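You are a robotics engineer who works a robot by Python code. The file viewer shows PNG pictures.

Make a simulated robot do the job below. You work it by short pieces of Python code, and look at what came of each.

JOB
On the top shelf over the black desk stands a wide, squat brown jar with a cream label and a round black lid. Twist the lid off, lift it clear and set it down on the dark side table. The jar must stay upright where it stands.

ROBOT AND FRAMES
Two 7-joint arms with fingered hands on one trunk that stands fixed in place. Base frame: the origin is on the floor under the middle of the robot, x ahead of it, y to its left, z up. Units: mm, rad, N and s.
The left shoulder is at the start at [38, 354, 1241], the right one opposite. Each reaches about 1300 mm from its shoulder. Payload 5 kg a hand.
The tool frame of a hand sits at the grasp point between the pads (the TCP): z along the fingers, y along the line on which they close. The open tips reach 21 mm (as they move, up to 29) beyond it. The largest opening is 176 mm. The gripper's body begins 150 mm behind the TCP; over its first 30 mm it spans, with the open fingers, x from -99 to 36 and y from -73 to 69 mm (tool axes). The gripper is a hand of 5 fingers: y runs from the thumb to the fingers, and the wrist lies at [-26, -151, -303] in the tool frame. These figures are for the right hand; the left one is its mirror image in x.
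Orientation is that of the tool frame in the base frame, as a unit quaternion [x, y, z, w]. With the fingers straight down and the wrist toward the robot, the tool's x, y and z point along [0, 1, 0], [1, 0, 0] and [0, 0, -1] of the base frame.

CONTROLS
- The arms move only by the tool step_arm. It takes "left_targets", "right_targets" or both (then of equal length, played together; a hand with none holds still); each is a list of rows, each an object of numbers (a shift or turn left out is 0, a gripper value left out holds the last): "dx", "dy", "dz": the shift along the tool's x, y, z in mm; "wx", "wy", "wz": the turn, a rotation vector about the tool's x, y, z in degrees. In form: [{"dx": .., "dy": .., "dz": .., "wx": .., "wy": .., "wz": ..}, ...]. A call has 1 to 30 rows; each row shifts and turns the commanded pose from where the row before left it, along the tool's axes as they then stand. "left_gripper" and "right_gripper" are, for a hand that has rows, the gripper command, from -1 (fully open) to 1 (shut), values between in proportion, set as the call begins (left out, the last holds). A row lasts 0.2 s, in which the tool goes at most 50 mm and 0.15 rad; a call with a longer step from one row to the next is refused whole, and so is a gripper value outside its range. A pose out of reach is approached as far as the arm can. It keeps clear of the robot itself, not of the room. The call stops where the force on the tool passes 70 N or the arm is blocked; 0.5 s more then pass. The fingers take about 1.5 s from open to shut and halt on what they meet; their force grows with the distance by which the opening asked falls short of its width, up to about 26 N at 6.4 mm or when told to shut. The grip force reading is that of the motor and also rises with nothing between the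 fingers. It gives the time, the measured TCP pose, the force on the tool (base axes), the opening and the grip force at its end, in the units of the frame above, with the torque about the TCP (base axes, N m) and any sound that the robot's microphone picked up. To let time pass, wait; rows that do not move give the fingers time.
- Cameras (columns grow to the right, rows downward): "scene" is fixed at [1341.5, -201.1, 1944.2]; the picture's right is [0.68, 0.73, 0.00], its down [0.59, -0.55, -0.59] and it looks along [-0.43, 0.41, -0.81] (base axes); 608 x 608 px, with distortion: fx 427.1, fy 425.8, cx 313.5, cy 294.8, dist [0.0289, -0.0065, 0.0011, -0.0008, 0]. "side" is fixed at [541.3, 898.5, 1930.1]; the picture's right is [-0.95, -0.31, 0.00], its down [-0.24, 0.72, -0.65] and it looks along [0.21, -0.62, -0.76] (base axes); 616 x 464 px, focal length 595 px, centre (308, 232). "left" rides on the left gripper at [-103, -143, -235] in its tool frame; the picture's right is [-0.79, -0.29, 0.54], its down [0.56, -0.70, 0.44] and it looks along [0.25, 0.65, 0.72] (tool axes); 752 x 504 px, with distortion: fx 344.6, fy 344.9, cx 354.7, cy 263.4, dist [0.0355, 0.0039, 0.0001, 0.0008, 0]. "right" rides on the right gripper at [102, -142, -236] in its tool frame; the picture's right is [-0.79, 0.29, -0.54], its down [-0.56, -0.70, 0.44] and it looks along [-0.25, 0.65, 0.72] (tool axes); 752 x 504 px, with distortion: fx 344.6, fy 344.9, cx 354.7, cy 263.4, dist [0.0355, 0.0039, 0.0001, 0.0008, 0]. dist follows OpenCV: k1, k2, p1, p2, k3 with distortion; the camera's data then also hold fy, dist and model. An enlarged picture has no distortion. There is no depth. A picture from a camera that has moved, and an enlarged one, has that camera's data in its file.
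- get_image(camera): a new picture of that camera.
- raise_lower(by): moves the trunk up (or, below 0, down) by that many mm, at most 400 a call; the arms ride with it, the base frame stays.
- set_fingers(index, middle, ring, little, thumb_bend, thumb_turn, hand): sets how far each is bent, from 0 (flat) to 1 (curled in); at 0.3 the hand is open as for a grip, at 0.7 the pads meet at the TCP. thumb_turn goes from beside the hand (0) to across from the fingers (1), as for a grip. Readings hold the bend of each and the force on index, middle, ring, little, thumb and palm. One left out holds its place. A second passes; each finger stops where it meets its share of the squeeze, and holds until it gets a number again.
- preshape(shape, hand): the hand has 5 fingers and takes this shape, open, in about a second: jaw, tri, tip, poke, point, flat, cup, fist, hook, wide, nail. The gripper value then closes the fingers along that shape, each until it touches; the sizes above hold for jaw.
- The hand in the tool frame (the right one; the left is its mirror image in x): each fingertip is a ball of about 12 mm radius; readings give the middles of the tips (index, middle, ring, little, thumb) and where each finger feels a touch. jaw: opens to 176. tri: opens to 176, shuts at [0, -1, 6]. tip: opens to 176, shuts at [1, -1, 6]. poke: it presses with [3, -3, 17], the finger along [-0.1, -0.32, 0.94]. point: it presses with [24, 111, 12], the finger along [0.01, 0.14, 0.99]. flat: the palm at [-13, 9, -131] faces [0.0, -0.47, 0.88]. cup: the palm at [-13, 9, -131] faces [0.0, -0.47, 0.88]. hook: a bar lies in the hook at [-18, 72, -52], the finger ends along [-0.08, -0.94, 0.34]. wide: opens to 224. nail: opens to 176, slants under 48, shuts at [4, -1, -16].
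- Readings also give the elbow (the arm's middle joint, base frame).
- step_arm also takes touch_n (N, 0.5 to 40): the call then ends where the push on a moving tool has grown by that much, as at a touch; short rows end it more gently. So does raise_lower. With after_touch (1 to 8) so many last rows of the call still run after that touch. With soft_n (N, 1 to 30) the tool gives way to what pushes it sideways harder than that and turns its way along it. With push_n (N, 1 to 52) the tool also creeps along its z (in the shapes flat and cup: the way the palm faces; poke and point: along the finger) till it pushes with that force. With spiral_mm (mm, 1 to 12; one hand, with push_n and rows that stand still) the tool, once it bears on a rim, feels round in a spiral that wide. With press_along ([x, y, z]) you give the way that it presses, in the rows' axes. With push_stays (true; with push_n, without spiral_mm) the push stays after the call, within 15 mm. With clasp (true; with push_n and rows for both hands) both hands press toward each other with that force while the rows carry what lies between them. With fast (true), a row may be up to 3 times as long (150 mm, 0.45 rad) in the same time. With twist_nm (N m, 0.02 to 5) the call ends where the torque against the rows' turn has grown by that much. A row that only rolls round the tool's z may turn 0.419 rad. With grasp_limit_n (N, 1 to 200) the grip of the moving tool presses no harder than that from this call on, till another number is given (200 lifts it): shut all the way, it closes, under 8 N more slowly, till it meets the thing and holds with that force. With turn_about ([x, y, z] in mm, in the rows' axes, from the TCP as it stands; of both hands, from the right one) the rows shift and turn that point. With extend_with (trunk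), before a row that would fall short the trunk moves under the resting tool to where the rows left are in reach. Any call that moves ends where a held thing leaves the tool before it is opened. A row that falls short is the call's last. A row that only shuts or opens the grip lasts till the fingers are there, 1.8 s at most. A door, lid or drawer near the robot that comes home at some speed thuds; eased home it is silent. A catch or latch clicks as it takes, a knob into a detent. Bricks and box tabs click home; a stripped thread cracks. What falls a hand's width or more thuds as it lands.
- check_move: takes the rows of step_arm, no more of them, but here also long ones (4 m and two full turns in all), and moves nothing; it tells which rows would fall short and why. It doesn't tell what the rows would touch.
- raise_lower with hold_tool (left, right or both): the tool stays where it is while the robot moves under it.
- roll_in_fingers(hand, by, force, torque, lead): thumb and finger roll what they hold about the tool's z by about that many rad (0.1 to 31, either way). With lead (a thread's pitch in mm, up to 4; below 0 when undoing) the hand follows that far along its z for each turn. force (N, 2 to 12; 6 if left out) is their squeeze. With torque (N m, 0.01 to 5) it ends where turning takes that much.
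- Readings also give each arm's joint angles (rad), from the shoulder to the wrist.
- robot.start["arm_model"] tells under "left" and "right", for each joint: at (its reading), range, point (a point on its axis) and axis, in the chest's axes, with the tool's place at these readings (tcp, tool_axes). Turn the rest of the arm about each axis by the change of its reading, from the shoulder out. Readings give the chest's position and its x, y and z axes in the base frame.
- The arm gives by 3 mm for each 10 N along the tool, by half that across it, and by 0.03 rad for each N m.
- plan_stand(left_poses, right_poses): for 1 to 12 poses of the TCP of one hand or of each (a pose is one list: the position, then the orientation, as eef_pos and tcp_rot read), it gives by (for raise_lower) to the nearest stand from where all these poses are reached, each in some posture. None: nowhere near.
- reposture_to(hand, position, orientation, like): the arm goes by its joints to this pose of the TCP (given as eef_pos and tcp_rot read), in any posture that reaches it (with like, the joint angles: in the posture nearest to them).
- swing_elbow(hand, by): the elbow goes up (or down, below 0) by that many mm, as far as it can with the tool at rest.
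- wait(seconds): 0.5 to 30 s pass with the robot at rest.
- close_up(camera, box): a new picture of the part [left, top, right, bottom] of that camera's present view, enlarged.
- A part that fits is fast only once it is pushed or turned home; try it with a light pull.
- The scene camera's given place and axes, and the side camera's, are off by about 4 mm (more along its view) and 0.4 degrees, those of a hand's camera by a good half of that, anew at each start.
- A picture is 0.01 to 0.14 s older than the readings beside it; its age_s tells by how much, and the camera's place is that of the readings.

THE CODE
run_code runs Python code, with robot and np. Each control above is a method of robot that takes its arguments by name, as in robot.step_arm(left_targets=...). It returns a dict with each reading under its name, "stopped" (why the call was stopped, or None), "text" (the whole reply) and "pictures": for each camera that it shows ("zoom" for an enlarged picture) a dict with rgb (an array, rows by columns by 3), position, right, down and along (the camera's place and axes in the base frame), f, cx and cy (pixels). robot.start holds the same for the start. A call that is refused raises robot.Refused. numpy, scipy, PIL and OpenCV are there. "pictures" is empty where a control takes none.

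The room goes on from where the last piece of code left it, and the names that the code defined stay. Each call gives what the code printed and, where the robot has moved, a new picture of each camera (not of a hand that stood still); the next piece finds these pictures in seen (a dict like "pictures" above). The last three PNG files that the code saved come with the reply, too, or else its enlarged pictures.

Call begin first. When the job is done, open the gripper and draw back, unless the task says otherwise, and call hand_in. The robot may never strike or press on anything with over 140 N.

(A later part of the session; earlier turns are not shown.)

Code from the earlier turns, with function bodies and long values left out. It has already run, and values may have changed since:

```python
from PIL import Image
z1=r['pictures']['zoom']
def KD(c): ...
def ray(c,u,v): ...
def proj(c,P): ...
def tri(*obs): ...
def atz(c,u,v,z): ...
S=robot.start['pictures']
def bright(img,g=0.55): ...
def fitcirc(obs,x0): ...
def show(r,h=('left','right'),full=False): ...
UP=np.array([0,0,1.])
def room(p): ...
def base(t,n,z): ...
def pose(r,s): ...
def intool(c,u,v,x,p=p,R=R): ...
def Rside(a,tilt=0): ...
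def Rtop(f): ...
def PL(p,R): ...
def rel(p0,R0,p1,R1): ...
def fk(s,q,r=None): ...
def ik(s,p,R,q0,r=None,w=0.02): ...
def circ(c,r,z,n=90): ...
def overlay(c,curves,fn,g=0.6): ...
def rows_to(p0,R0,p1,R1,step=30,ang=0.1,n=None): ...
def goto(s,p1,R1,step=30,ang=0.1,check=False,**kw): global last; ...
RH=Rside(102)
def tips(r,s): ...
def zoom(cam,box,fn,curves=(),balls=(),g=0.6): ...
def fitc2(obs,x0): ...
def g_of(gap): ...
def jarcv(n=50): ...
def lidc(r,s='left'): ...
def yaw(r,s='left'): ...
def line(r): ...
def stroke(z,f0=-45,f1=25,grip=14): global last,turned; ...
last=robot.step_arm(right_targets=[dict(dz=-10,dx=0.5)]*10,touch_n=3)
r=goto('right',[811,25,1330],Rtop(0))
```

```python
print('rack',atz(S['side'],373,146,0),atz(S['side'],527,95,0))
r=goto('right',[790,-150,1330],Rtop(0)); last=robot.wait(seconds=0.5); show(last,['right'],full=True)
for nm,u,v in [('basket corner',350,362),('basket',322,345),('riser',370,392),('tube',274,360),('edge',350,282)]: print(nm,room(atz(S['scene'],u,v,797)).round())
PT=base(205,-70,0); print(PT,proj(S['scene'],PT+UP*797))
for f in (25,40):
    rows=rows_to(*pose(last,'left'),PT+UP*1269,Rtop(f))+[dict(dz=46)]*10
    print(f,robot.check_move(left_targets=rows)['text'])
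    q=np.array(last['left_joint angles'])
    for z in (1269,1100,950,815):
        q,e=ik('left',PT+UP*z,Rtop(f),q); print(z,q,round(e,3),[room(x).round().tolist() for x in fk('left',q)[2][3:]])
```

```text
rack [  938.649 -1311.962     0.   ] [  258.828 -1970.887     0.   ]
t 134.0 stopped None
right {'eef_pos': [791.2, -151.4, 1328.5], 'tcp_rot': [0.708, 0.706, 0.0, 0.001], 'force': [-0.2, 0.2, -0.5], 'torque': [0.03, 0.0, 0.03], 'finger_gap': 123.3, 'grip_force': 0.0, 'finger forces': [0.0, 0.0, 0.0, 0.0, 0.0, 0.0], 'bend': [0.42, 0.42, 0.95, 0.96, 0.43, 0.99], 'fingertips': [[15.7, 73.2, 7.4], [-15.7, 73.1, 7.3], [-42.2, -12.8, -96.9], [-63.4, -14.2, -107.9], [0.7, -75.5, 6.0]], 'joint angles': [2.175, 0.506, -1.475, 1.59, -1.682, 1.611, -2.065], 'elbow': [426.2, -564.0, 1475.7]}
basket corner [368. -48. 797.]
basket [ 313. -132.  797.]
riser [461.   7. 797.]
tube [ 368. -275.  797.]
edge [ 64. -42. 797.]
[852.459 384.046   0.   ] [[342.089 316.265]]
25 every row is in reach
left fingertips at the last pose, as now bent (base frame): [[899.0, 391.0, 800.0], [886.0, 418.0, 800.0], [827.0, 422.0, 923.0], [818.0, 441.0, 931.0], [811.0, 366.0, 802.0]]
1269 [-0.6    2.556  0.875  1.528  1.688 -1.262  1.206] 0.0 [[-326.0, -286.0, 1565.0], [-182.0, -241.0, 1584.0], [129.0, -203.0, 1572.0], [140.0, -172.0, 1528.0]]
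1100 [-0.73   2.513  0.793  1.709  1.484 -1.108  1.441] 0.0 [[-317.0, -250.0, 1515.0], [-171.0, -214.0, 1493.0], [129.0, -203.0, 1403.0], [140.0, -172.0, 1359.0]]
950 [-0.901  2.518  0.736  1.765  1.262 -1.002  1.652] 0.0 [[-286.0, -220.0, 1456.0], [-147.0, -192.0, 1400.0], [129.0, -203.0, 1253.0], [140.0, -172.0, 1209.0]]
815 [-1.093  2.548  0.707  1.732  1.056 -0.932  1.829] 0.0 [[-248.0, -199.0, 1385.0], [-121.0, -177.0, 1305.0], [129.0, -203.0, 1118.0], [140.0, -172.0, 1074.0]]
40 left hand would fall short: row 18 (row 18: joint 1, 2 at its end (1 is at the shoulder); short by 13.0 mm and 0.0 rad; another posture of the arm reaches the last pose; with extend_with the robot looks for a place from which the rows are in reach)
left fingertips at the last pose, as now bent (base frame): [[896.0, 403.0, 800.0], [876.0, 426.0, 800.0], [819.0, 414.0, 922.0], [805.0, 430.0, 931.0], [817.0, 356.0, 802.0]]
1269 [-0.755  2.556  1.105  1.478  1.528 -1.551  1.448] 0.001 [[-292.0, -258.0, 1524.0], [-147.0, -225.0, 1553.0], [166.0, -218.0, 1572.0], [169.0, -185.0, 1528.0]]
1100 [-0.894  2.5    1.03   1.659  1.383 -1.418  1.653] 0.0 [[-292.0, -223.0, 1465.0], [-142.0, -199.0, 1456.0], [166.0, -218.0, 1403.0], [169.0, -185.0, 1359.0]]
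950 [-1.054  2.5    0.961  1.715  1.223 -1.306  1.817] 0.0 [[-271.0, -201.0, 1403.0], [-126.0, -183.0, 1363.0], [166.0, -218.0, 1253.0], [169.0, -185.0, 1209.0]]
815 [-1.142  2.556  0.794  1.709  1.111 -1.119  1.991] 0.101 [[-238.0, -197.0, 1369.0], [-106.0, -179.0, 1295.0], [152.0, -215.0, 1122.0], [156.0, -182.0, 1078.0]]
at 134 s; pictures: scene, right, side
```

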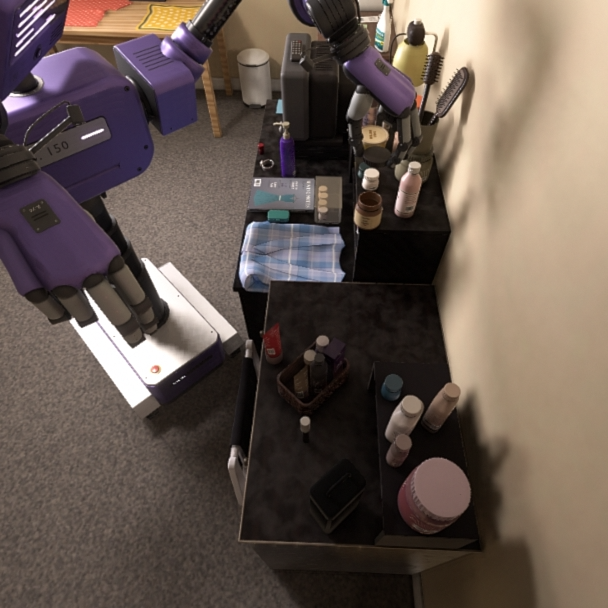

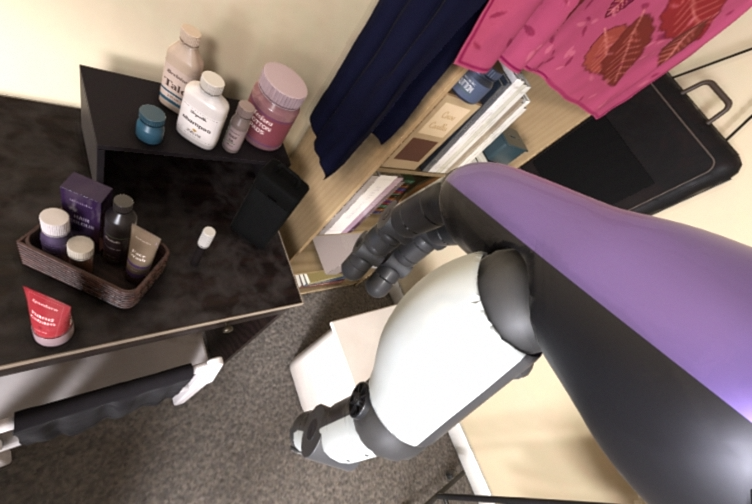

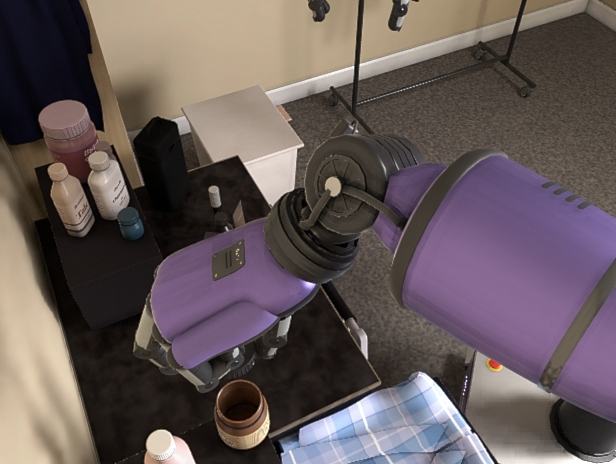

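```python
PT=base(200,-70,0)
r=goto('left',PT+UP*1269,Rtop(25),step=20); line(r)
if not r['stopped']:
    r=goto('left',PT+UP*1000,Rtop(25),step=20); line(r)
if not r['stopped']:
    r=goto('left',PT+UP*880,Rtop(25),step=12,touch_n=5); line(r)
last=robot.wait(seconds=0.5); show(last,['left'],full=True)
zb=zoom('scene',[270,190,420,340],'a.png')
```

```text
t 137.4 None yaw 25.1 -0.2 L [850.0, 388.4, 1267.9] [0.6, -0.6, 0.6] [-0.02, 0.03, 0.03] [8.0, 6.5, 0.0, 0.0, 13.7, 0.0] R [791.0, -151.2, 1328.7] [0.1, -0.2, -0.3] [-0.03, -0.04, -0.02] []
t 140.7 None yaw 25.1 -0.2 L [847.7, 386.7, 998.9] [0.0, -0.6, 0.5] [0.01, 0.02, -0.03] [9.5, 5.6, 0.0, 0.1, 13.6, 0.0] R [791.3, -151.3, 1328.5] [-0.1, 0.5, -0.4] [0.04, 0.04, 0.0] []
t 146.0 None yaw 25.1 -0.2 L [851.6, 386.5, 880.7] [-0.4, 0.5, 0.7] [0.03, 0.01, 0.02] [8.3, 6.2, 0.0, 0.0, 13.4, 0.0] R [791.2, -151.3, 1328.6] [0.6, 0.6, -0.3] [-0.01, 0.01, 0.01] []
t 146.5 stopped None
left {'eef_pos': [851.6, 386.4, 880.8], 'tcp_rot': [0.537, 0.844, -0.001, -0.001], 'force': [-0.8, -0.1, 0.7], 'torque': [0.0, -0.02, -0.02], 'finger_gap': 62.6, 'grip_force': 14.3, 'finger forces': [8.4, 6.2, 0.0, 0.1, 13.5, 0.0], 'bend': [0.56, 0.56, 1.0, 1.0, 0.55, 1.0], 'fingertips': [[-14.4, 42.4, 7.3], [15.3, 42.6, 6.7], [44.4, -7.6, -114.9], [65.4, -9.4, -122.7], [0.0, -46.8, 5.1]], 'joint angles': [-1.051, 2.436, 0.85, 1.812, 1.091, -1.075, 1.716], 'elbow': [407.1, 655.8, 1392.1]}
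at 146 s; pictures: scene, left, side, a.png
```

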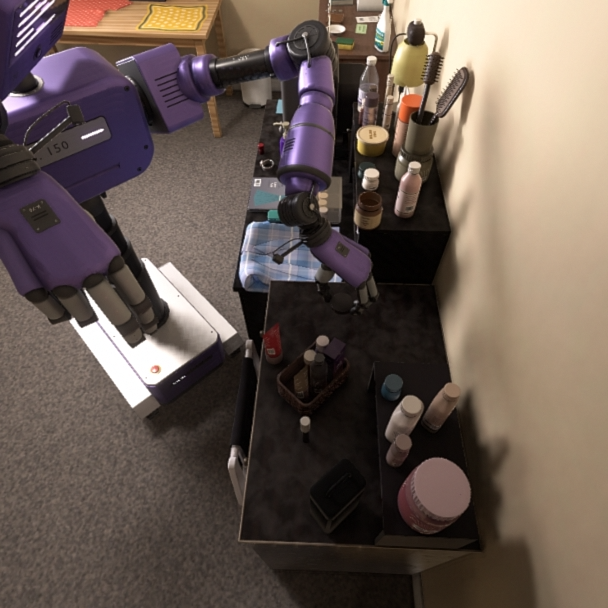

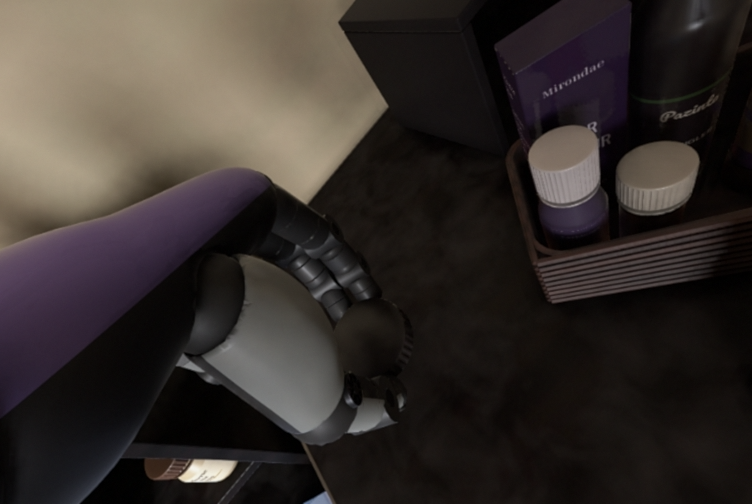

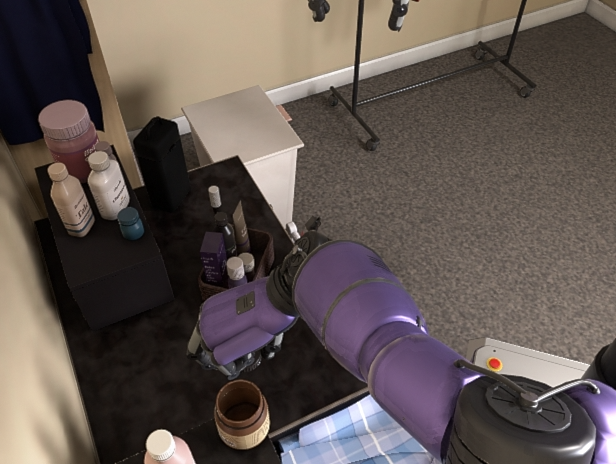

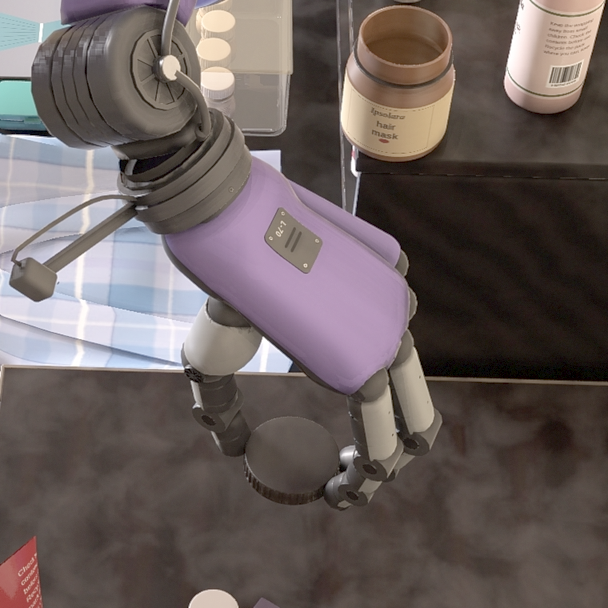

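```python
print(robot.check_move(left_targets=[dict(dz=40),dict(dz=35)])['text'])
last=robot.step_arm(left_targets=[dict(dz=8)]*5,touch_n=2.5); line(last)
if not last['stopped']:
    last=robot.step_arm(left_targets=[dict(dz=1.5)]*28,touch_n=2); line(last)
last=robot.wait(seconds=0.6); show(last,['left'],full=True); print(last['left_mean force'],last.get('left_touch'))
zb=zoom('scene',[305,275,380,350],'a.png')
zl=zoom('left',[290,250,480,440],'c.png')
```

```text
every row is in reach
left fingertips at the last pose, as now bent (base frame): [[895.0, 393.0, 800.0], [883.0, 420.0, 800.0], [825.0, 425.0, 922.0], [815.0, 443.0, 930.0], [808.0, 369.0, 801.0]]
t 148.6 None yaw 25.1 -0.2 L [849.7, 387.6, 841.2] [-0.4, 0.0, -0.1] [0.02, 0.0, 0.01] [8.9, 5.7, 0.0, 0.0, 13.4, 0.0] R [791.2, -151.3, 1328.6] [-0.7, 0.6, -0.7] [0.01, 0.0, -0.04] []
t 152.2 stopped in row 16 (left hand): the force on the tool changed by as much as was asked; the commanded pose now lies on the row's line, as far along as the tool got yaw 25.1 -0.2 L [850.6, 387.6, 822.5] [0.0, 0.9, 0.1] [0.0, -0.02, 0.02] [9.1, 6.8, 0.1, 0.0, 14.4, 0.1] R [791.3, -151.6, 1328.6] [0.2, 0.1, -0.2] [0.01, -0.05, -0.02] []
t 152.8 stopped None
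left {'eef_pos': [850.7, 387.6, 822.5], 'tcp_rot': [0.537, 0.844, -0.001, 0.0], 'force': [0.5, 0.5, -0.1], 'torque': [0.02, -0.04, 0.02], 'finger_gap': 62.4, 'grip_force': 13.6, 'finger forces': [8.6, 6.3, 0.0, 0.0, 13.4, 0.1], 'bend': [0.56, 0.56, 1.0, 1.0, 0.55, 1.0], 'fingertips': [[-14.9, 42.3, 7.0], [15.3, 42.6, 6.7], [44.4, -7.6, -114.9], [65.4, -9.4, -122.7], [0.8, -48.6, 4.8]], 'joint angles': [-1.127, 2.459, 0.822, 1.789, 1.005, -1.031, 1.791], 'elbow': [419.6, 652.7, 1367.0]}
[-0.44, 0.13, 0.97] [[-13.3, 33.5, 7.9], [10.9, 33.4, 6.5], None, None, [1.6, -36.8, 5.5]]
at 153 s; pictures: scene, left, side, a.png, c.png
```

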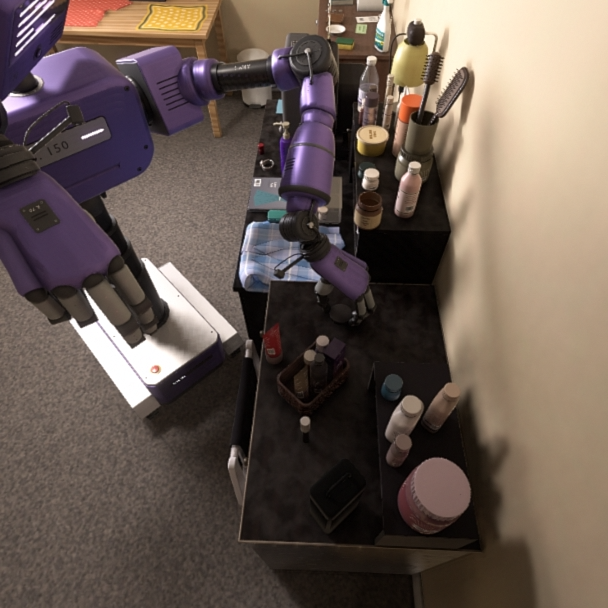

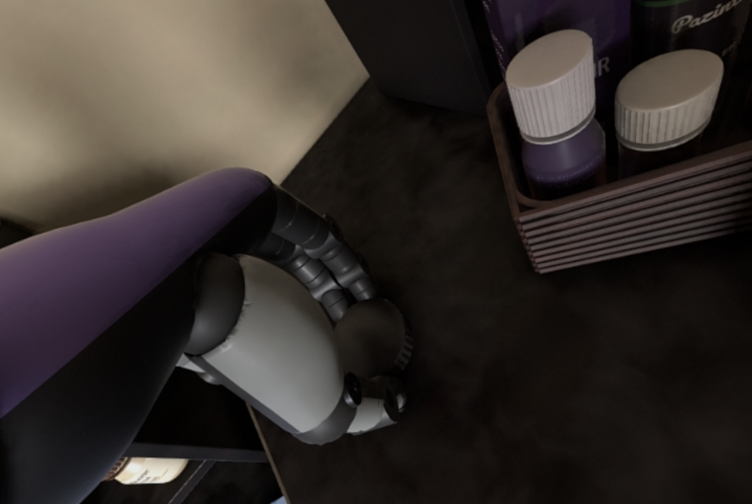

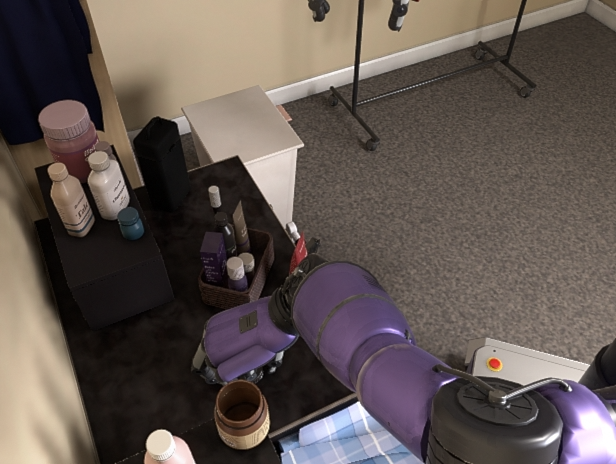

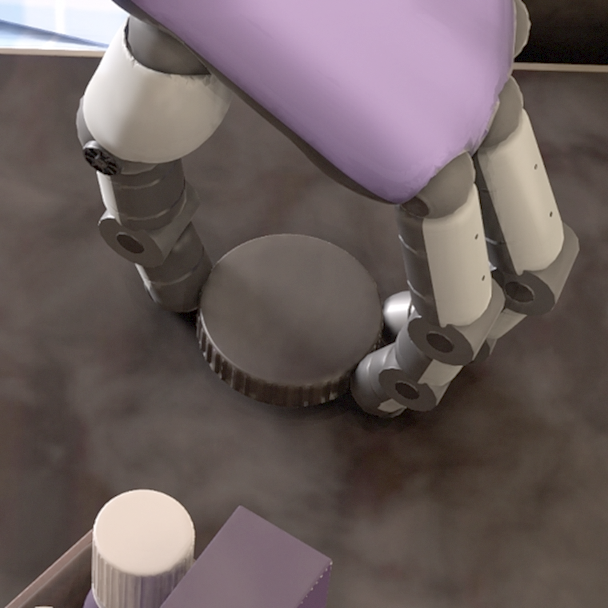

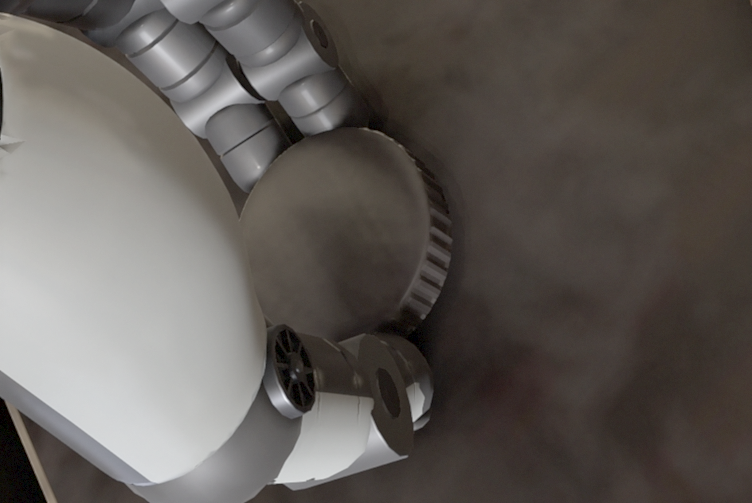

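```python
last=robot.step_arm(left_targets=[{}]*4,left_gripper=1,grasp_limit_n=2); line(last)
last=robot.step_arm(left_targets=[{}]*4,left_gripper=g_of(72)); line(last)
last=robot.step_arm(left_targets=[dict(dz=-1)]*2+[{}]*2,left_gripper=g_of(95)); line(last)
zl=zoom('left',[290,250,480,440],'c.png')
last=robot.step_arm(left_targets=[dict(dz=-6)]*4+[dict(dz=-15)]*8); line(last)
zb=zoom('scene',[305,275,380,350],'a.png')
```

```text
t 154.0 None yaw 25.1 -0.2 L [850.7, 387.6, 822.7] [-0.1, 0.1, 1.6] [-0.01, 0.0, 0.01] [3.4, 1.9, 0.0, 0.0, 4.4, 0.0] R [791.3, -151.6, 1328.6] [0.2, 0.0, -0.3] [0.04, -0.01, -0.04] []
t 155.6 None yaw 25.1 -0.2 L [850.6, 387.5, 822.7] [0.4, 0.5, 0.9] [0.03, -0.03, -0.01] [0.7, 0.1, 0.1, 0.0, 0.2, 0.0] R [791.3, -151.6, 1328.6] [1.1, 0.1, -0.6] [0.0, 0.02, 0.0] []
t 156.5 None yaw 25.1 -0.2 L [851.6, 388.1, 823.4] [0.2, 0.3, 0.1] [-0.01, -0.03, -0.03] [0.0, 0.0, 0.1, 0.0, 0.0, 0.1] R [791.4, -151.6, 1328.5] [0.4, 0.1, -0.5] [-0.04, 0.0, 0.01] []
t 159.8 None yaw 25.1 -0.2 L [850.5, 388.3, 967.7] [-0.4, -0.7, 0.1] [-0.01, 0.0, -0.02] [0.1, 0.0, 0.1, 0.0, 0.0, 0.0] R [791.3, -151.6, 1328.6] [-0.1, -0.3, 1.0] [-0.01, -0.02, -0.01] []
at 160 s; pictures: scene, left, side, c.png, a.png
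```

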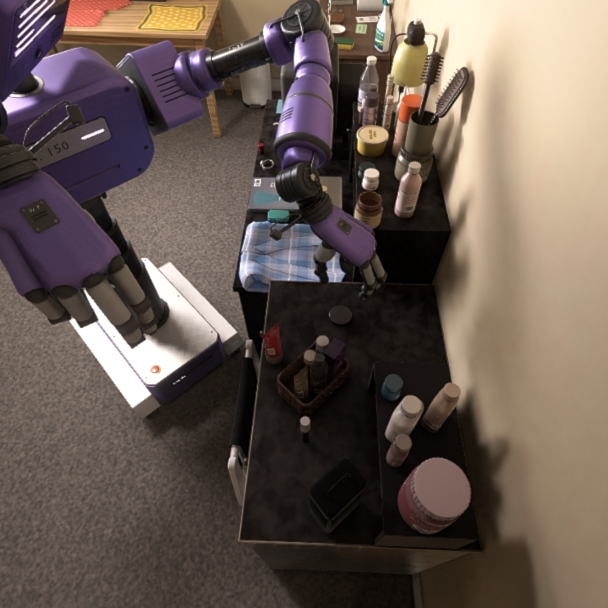

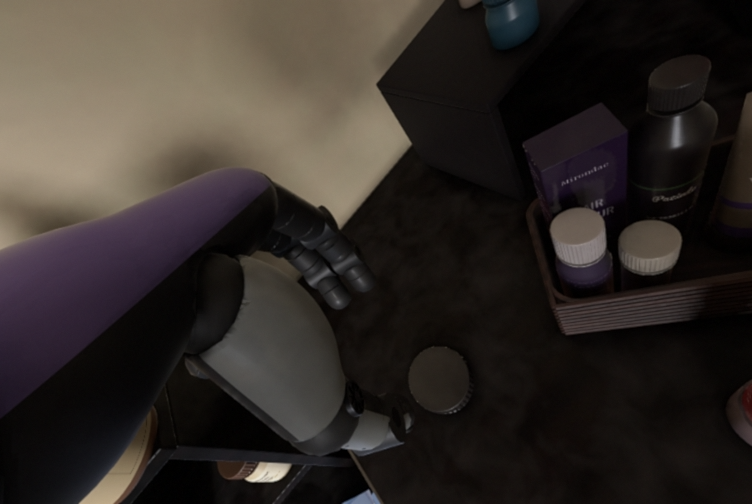

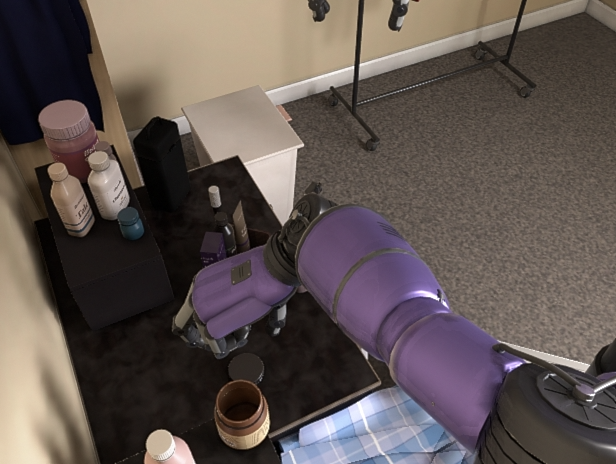

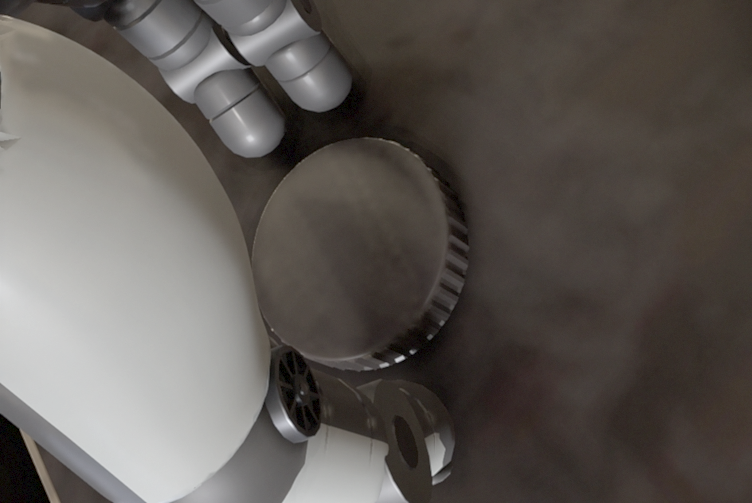

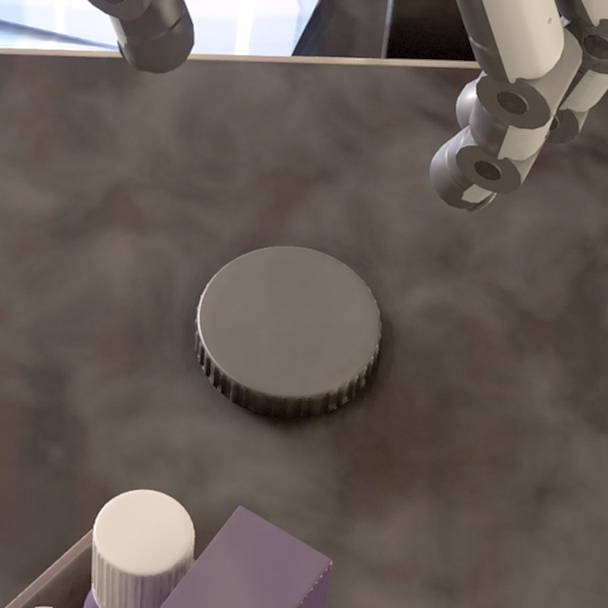

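```python
r=goto('left',PT+UP*1290,Rtop(20),step=25); line(r)
print(goto('left',[640,560,1360],Rtop(0),check=True)['text'])
r=goto('left',[640,560,1360],Rtop(0),step=25); line(r)
last=robot.step_arm(left_targets=[{}]*5,right_targets=[{}]*5,left_gripper=-1,right_gripper=-1)
last=robot.wait(seconds=2); show(last)
zf=zoom('scene',[320,100,470,250],'b.png',g=1)
c=robot.get_image(camera='scene')['pictures']['scene']
d=np.abs(c['rgb'].astype(int)-S['scene']['rgb'].astype(int)).max(2)
Image.fromarray(np.clip(d*4,0,255).astype(np.uint8)).resize((912,912)).save('a.png')
Image.fromarray(np.hstack([bright(z1['rgb'],.7),bright(zf['rgb'],.7)])).save('b.png')
```

```text
t 162.9 None yaw 20.1 -0.2 L [848.1, 386.3, 1290.8] [0.9, -0.1, -0.2] [-0.01, -0.05, -0.01] [0.0, 0.1, 0.0, 0.1, 0.0, 0.0] R [791.1, -151.8, 1328.3] [0.4, -0.4, -1.7] [-0.03, -0.03, -0.02] []
every row is in reach
left fingertips at the last pose, as now bent (base frame): [[701.0, 546.0, 1352.0], [701.0, 577.0, 1352.0], [628.0, 605.0, 1456.0], [626.0, 624.0, 1467.0], [579.0, 562.0, 1353.0]]
t 166.4 None yaw -0.0 -0.2 L [639.7, 561.5, 1357.8] [0.3, -0.1, 0.3] [0.01, -0.06, -0.02] [0.0, 0.0, 0.0, 0.0, 0.0, 0.1] R [791.3, -151.7, 1328.1] [-0.1, 0.5, -0.2] [-0.02, -0.01, 0.04] []
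t 175.2 stopped None
left {'eef_pos': [641.3, 560.7, 1357.6], 'tcp_rot': [0.707, 0.707, 0.003, 0.002], 'force': [-0.1, -0.1, -0.1], 'torque': [-0.02, 0.0, -0.01], 'finger_gap': 170.3, 'grip_force': 0.1, 'finger forces': [0.1, 0.0, 0.0, 0.0, 0.0, 0.1]}
right {'eef_pos': [791.8, -150.2, 1327.4], 'tcp_rot': [0.708, 0.706, 0.0, 0.001], 'force': [0.4, -0.2, -0.2], 'torque': [0.0, -0.01, 0.05], 'finger_gap': 168.3, 'grip_force': 0.1, 'finger forces': [0.0, 0.0, 0.1, 0.1, 0.1, 0.0]}
at 176 s; pictures: scene, right, left, side, a.png, b.png
```

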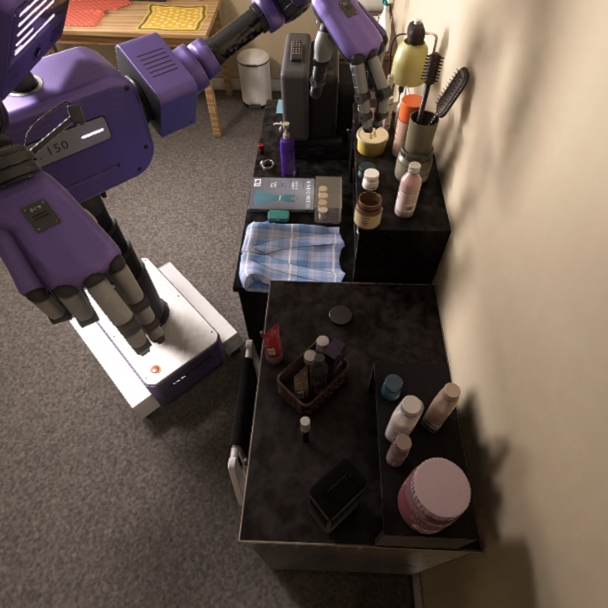

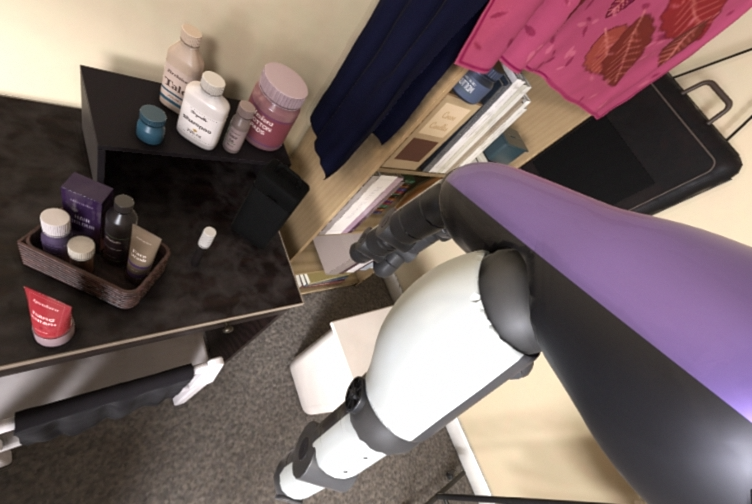

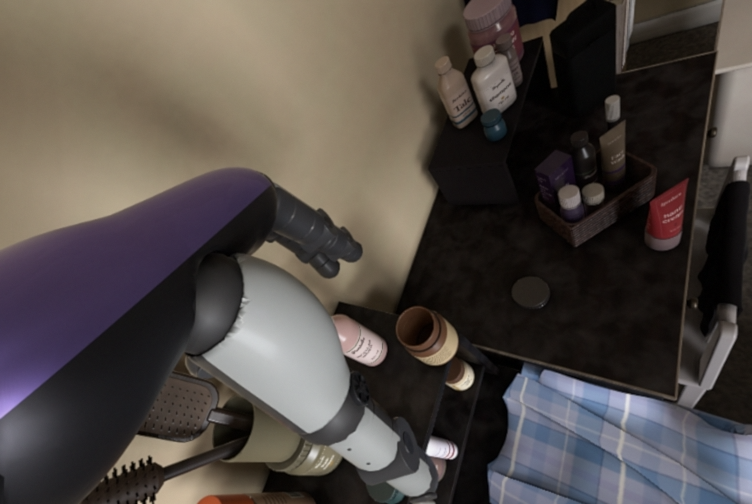

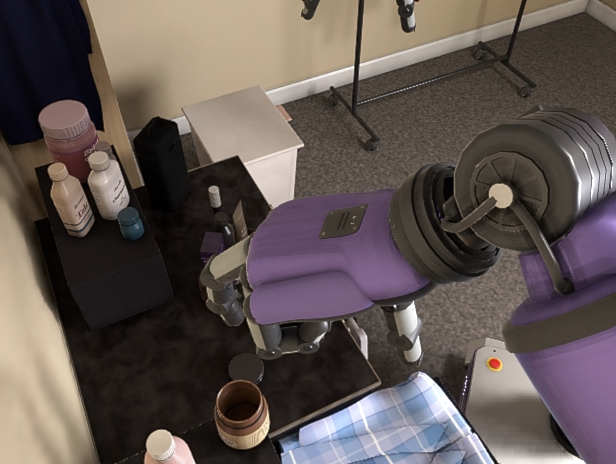

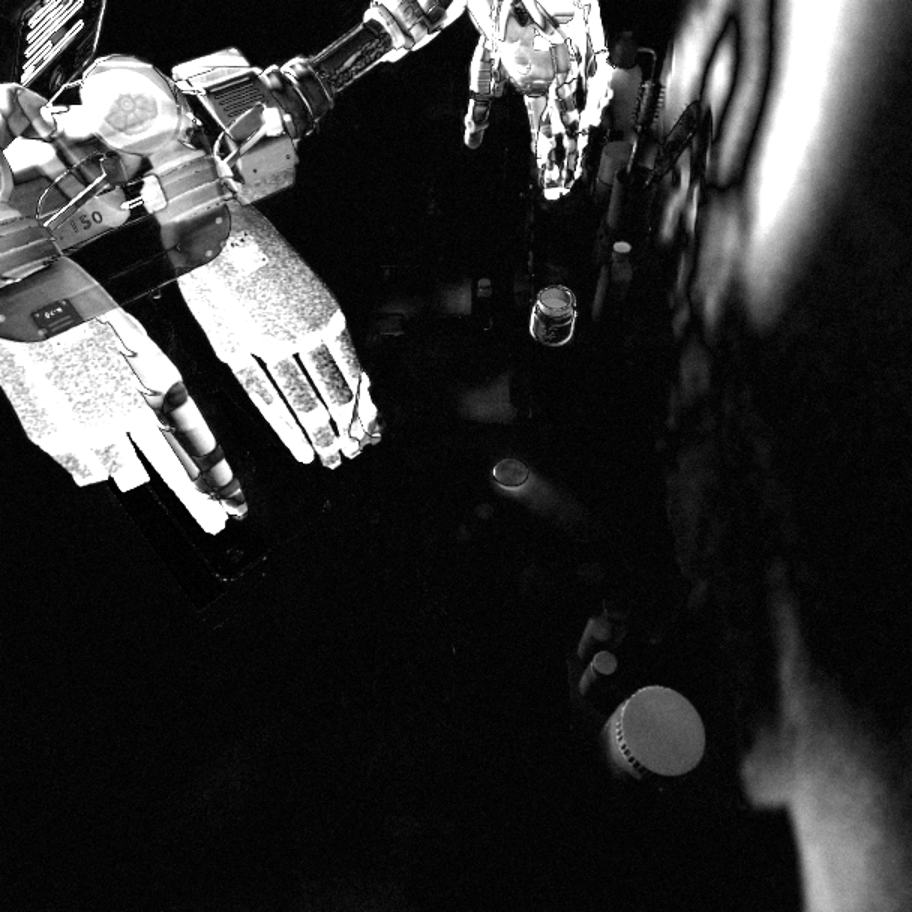

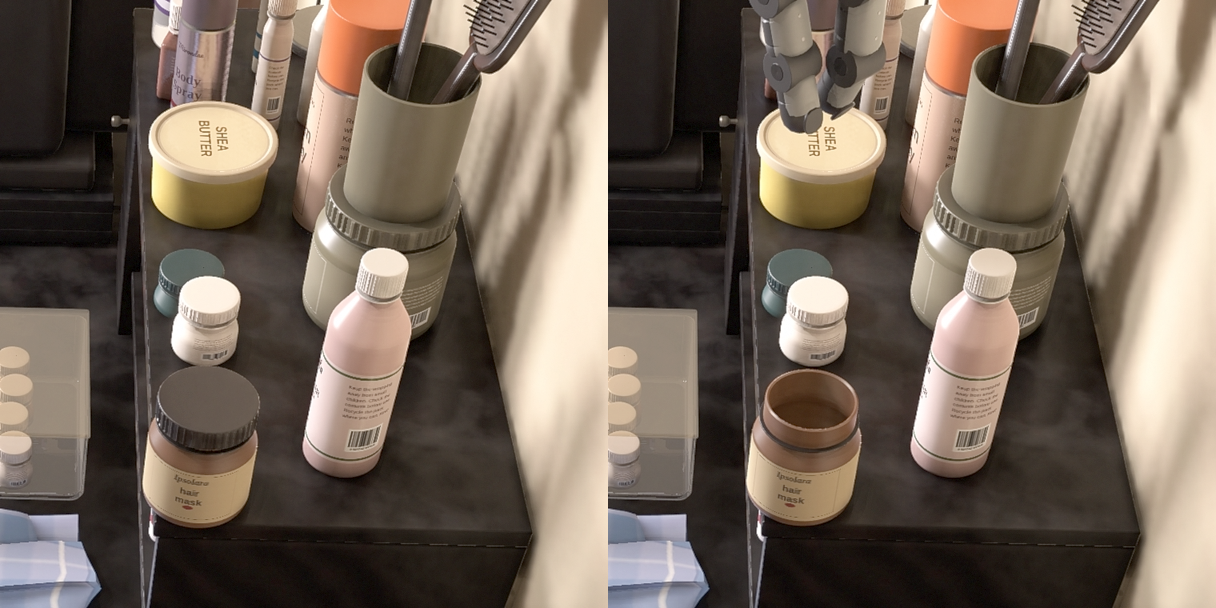

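Request:
hand_in()

```text
Handed in.
```

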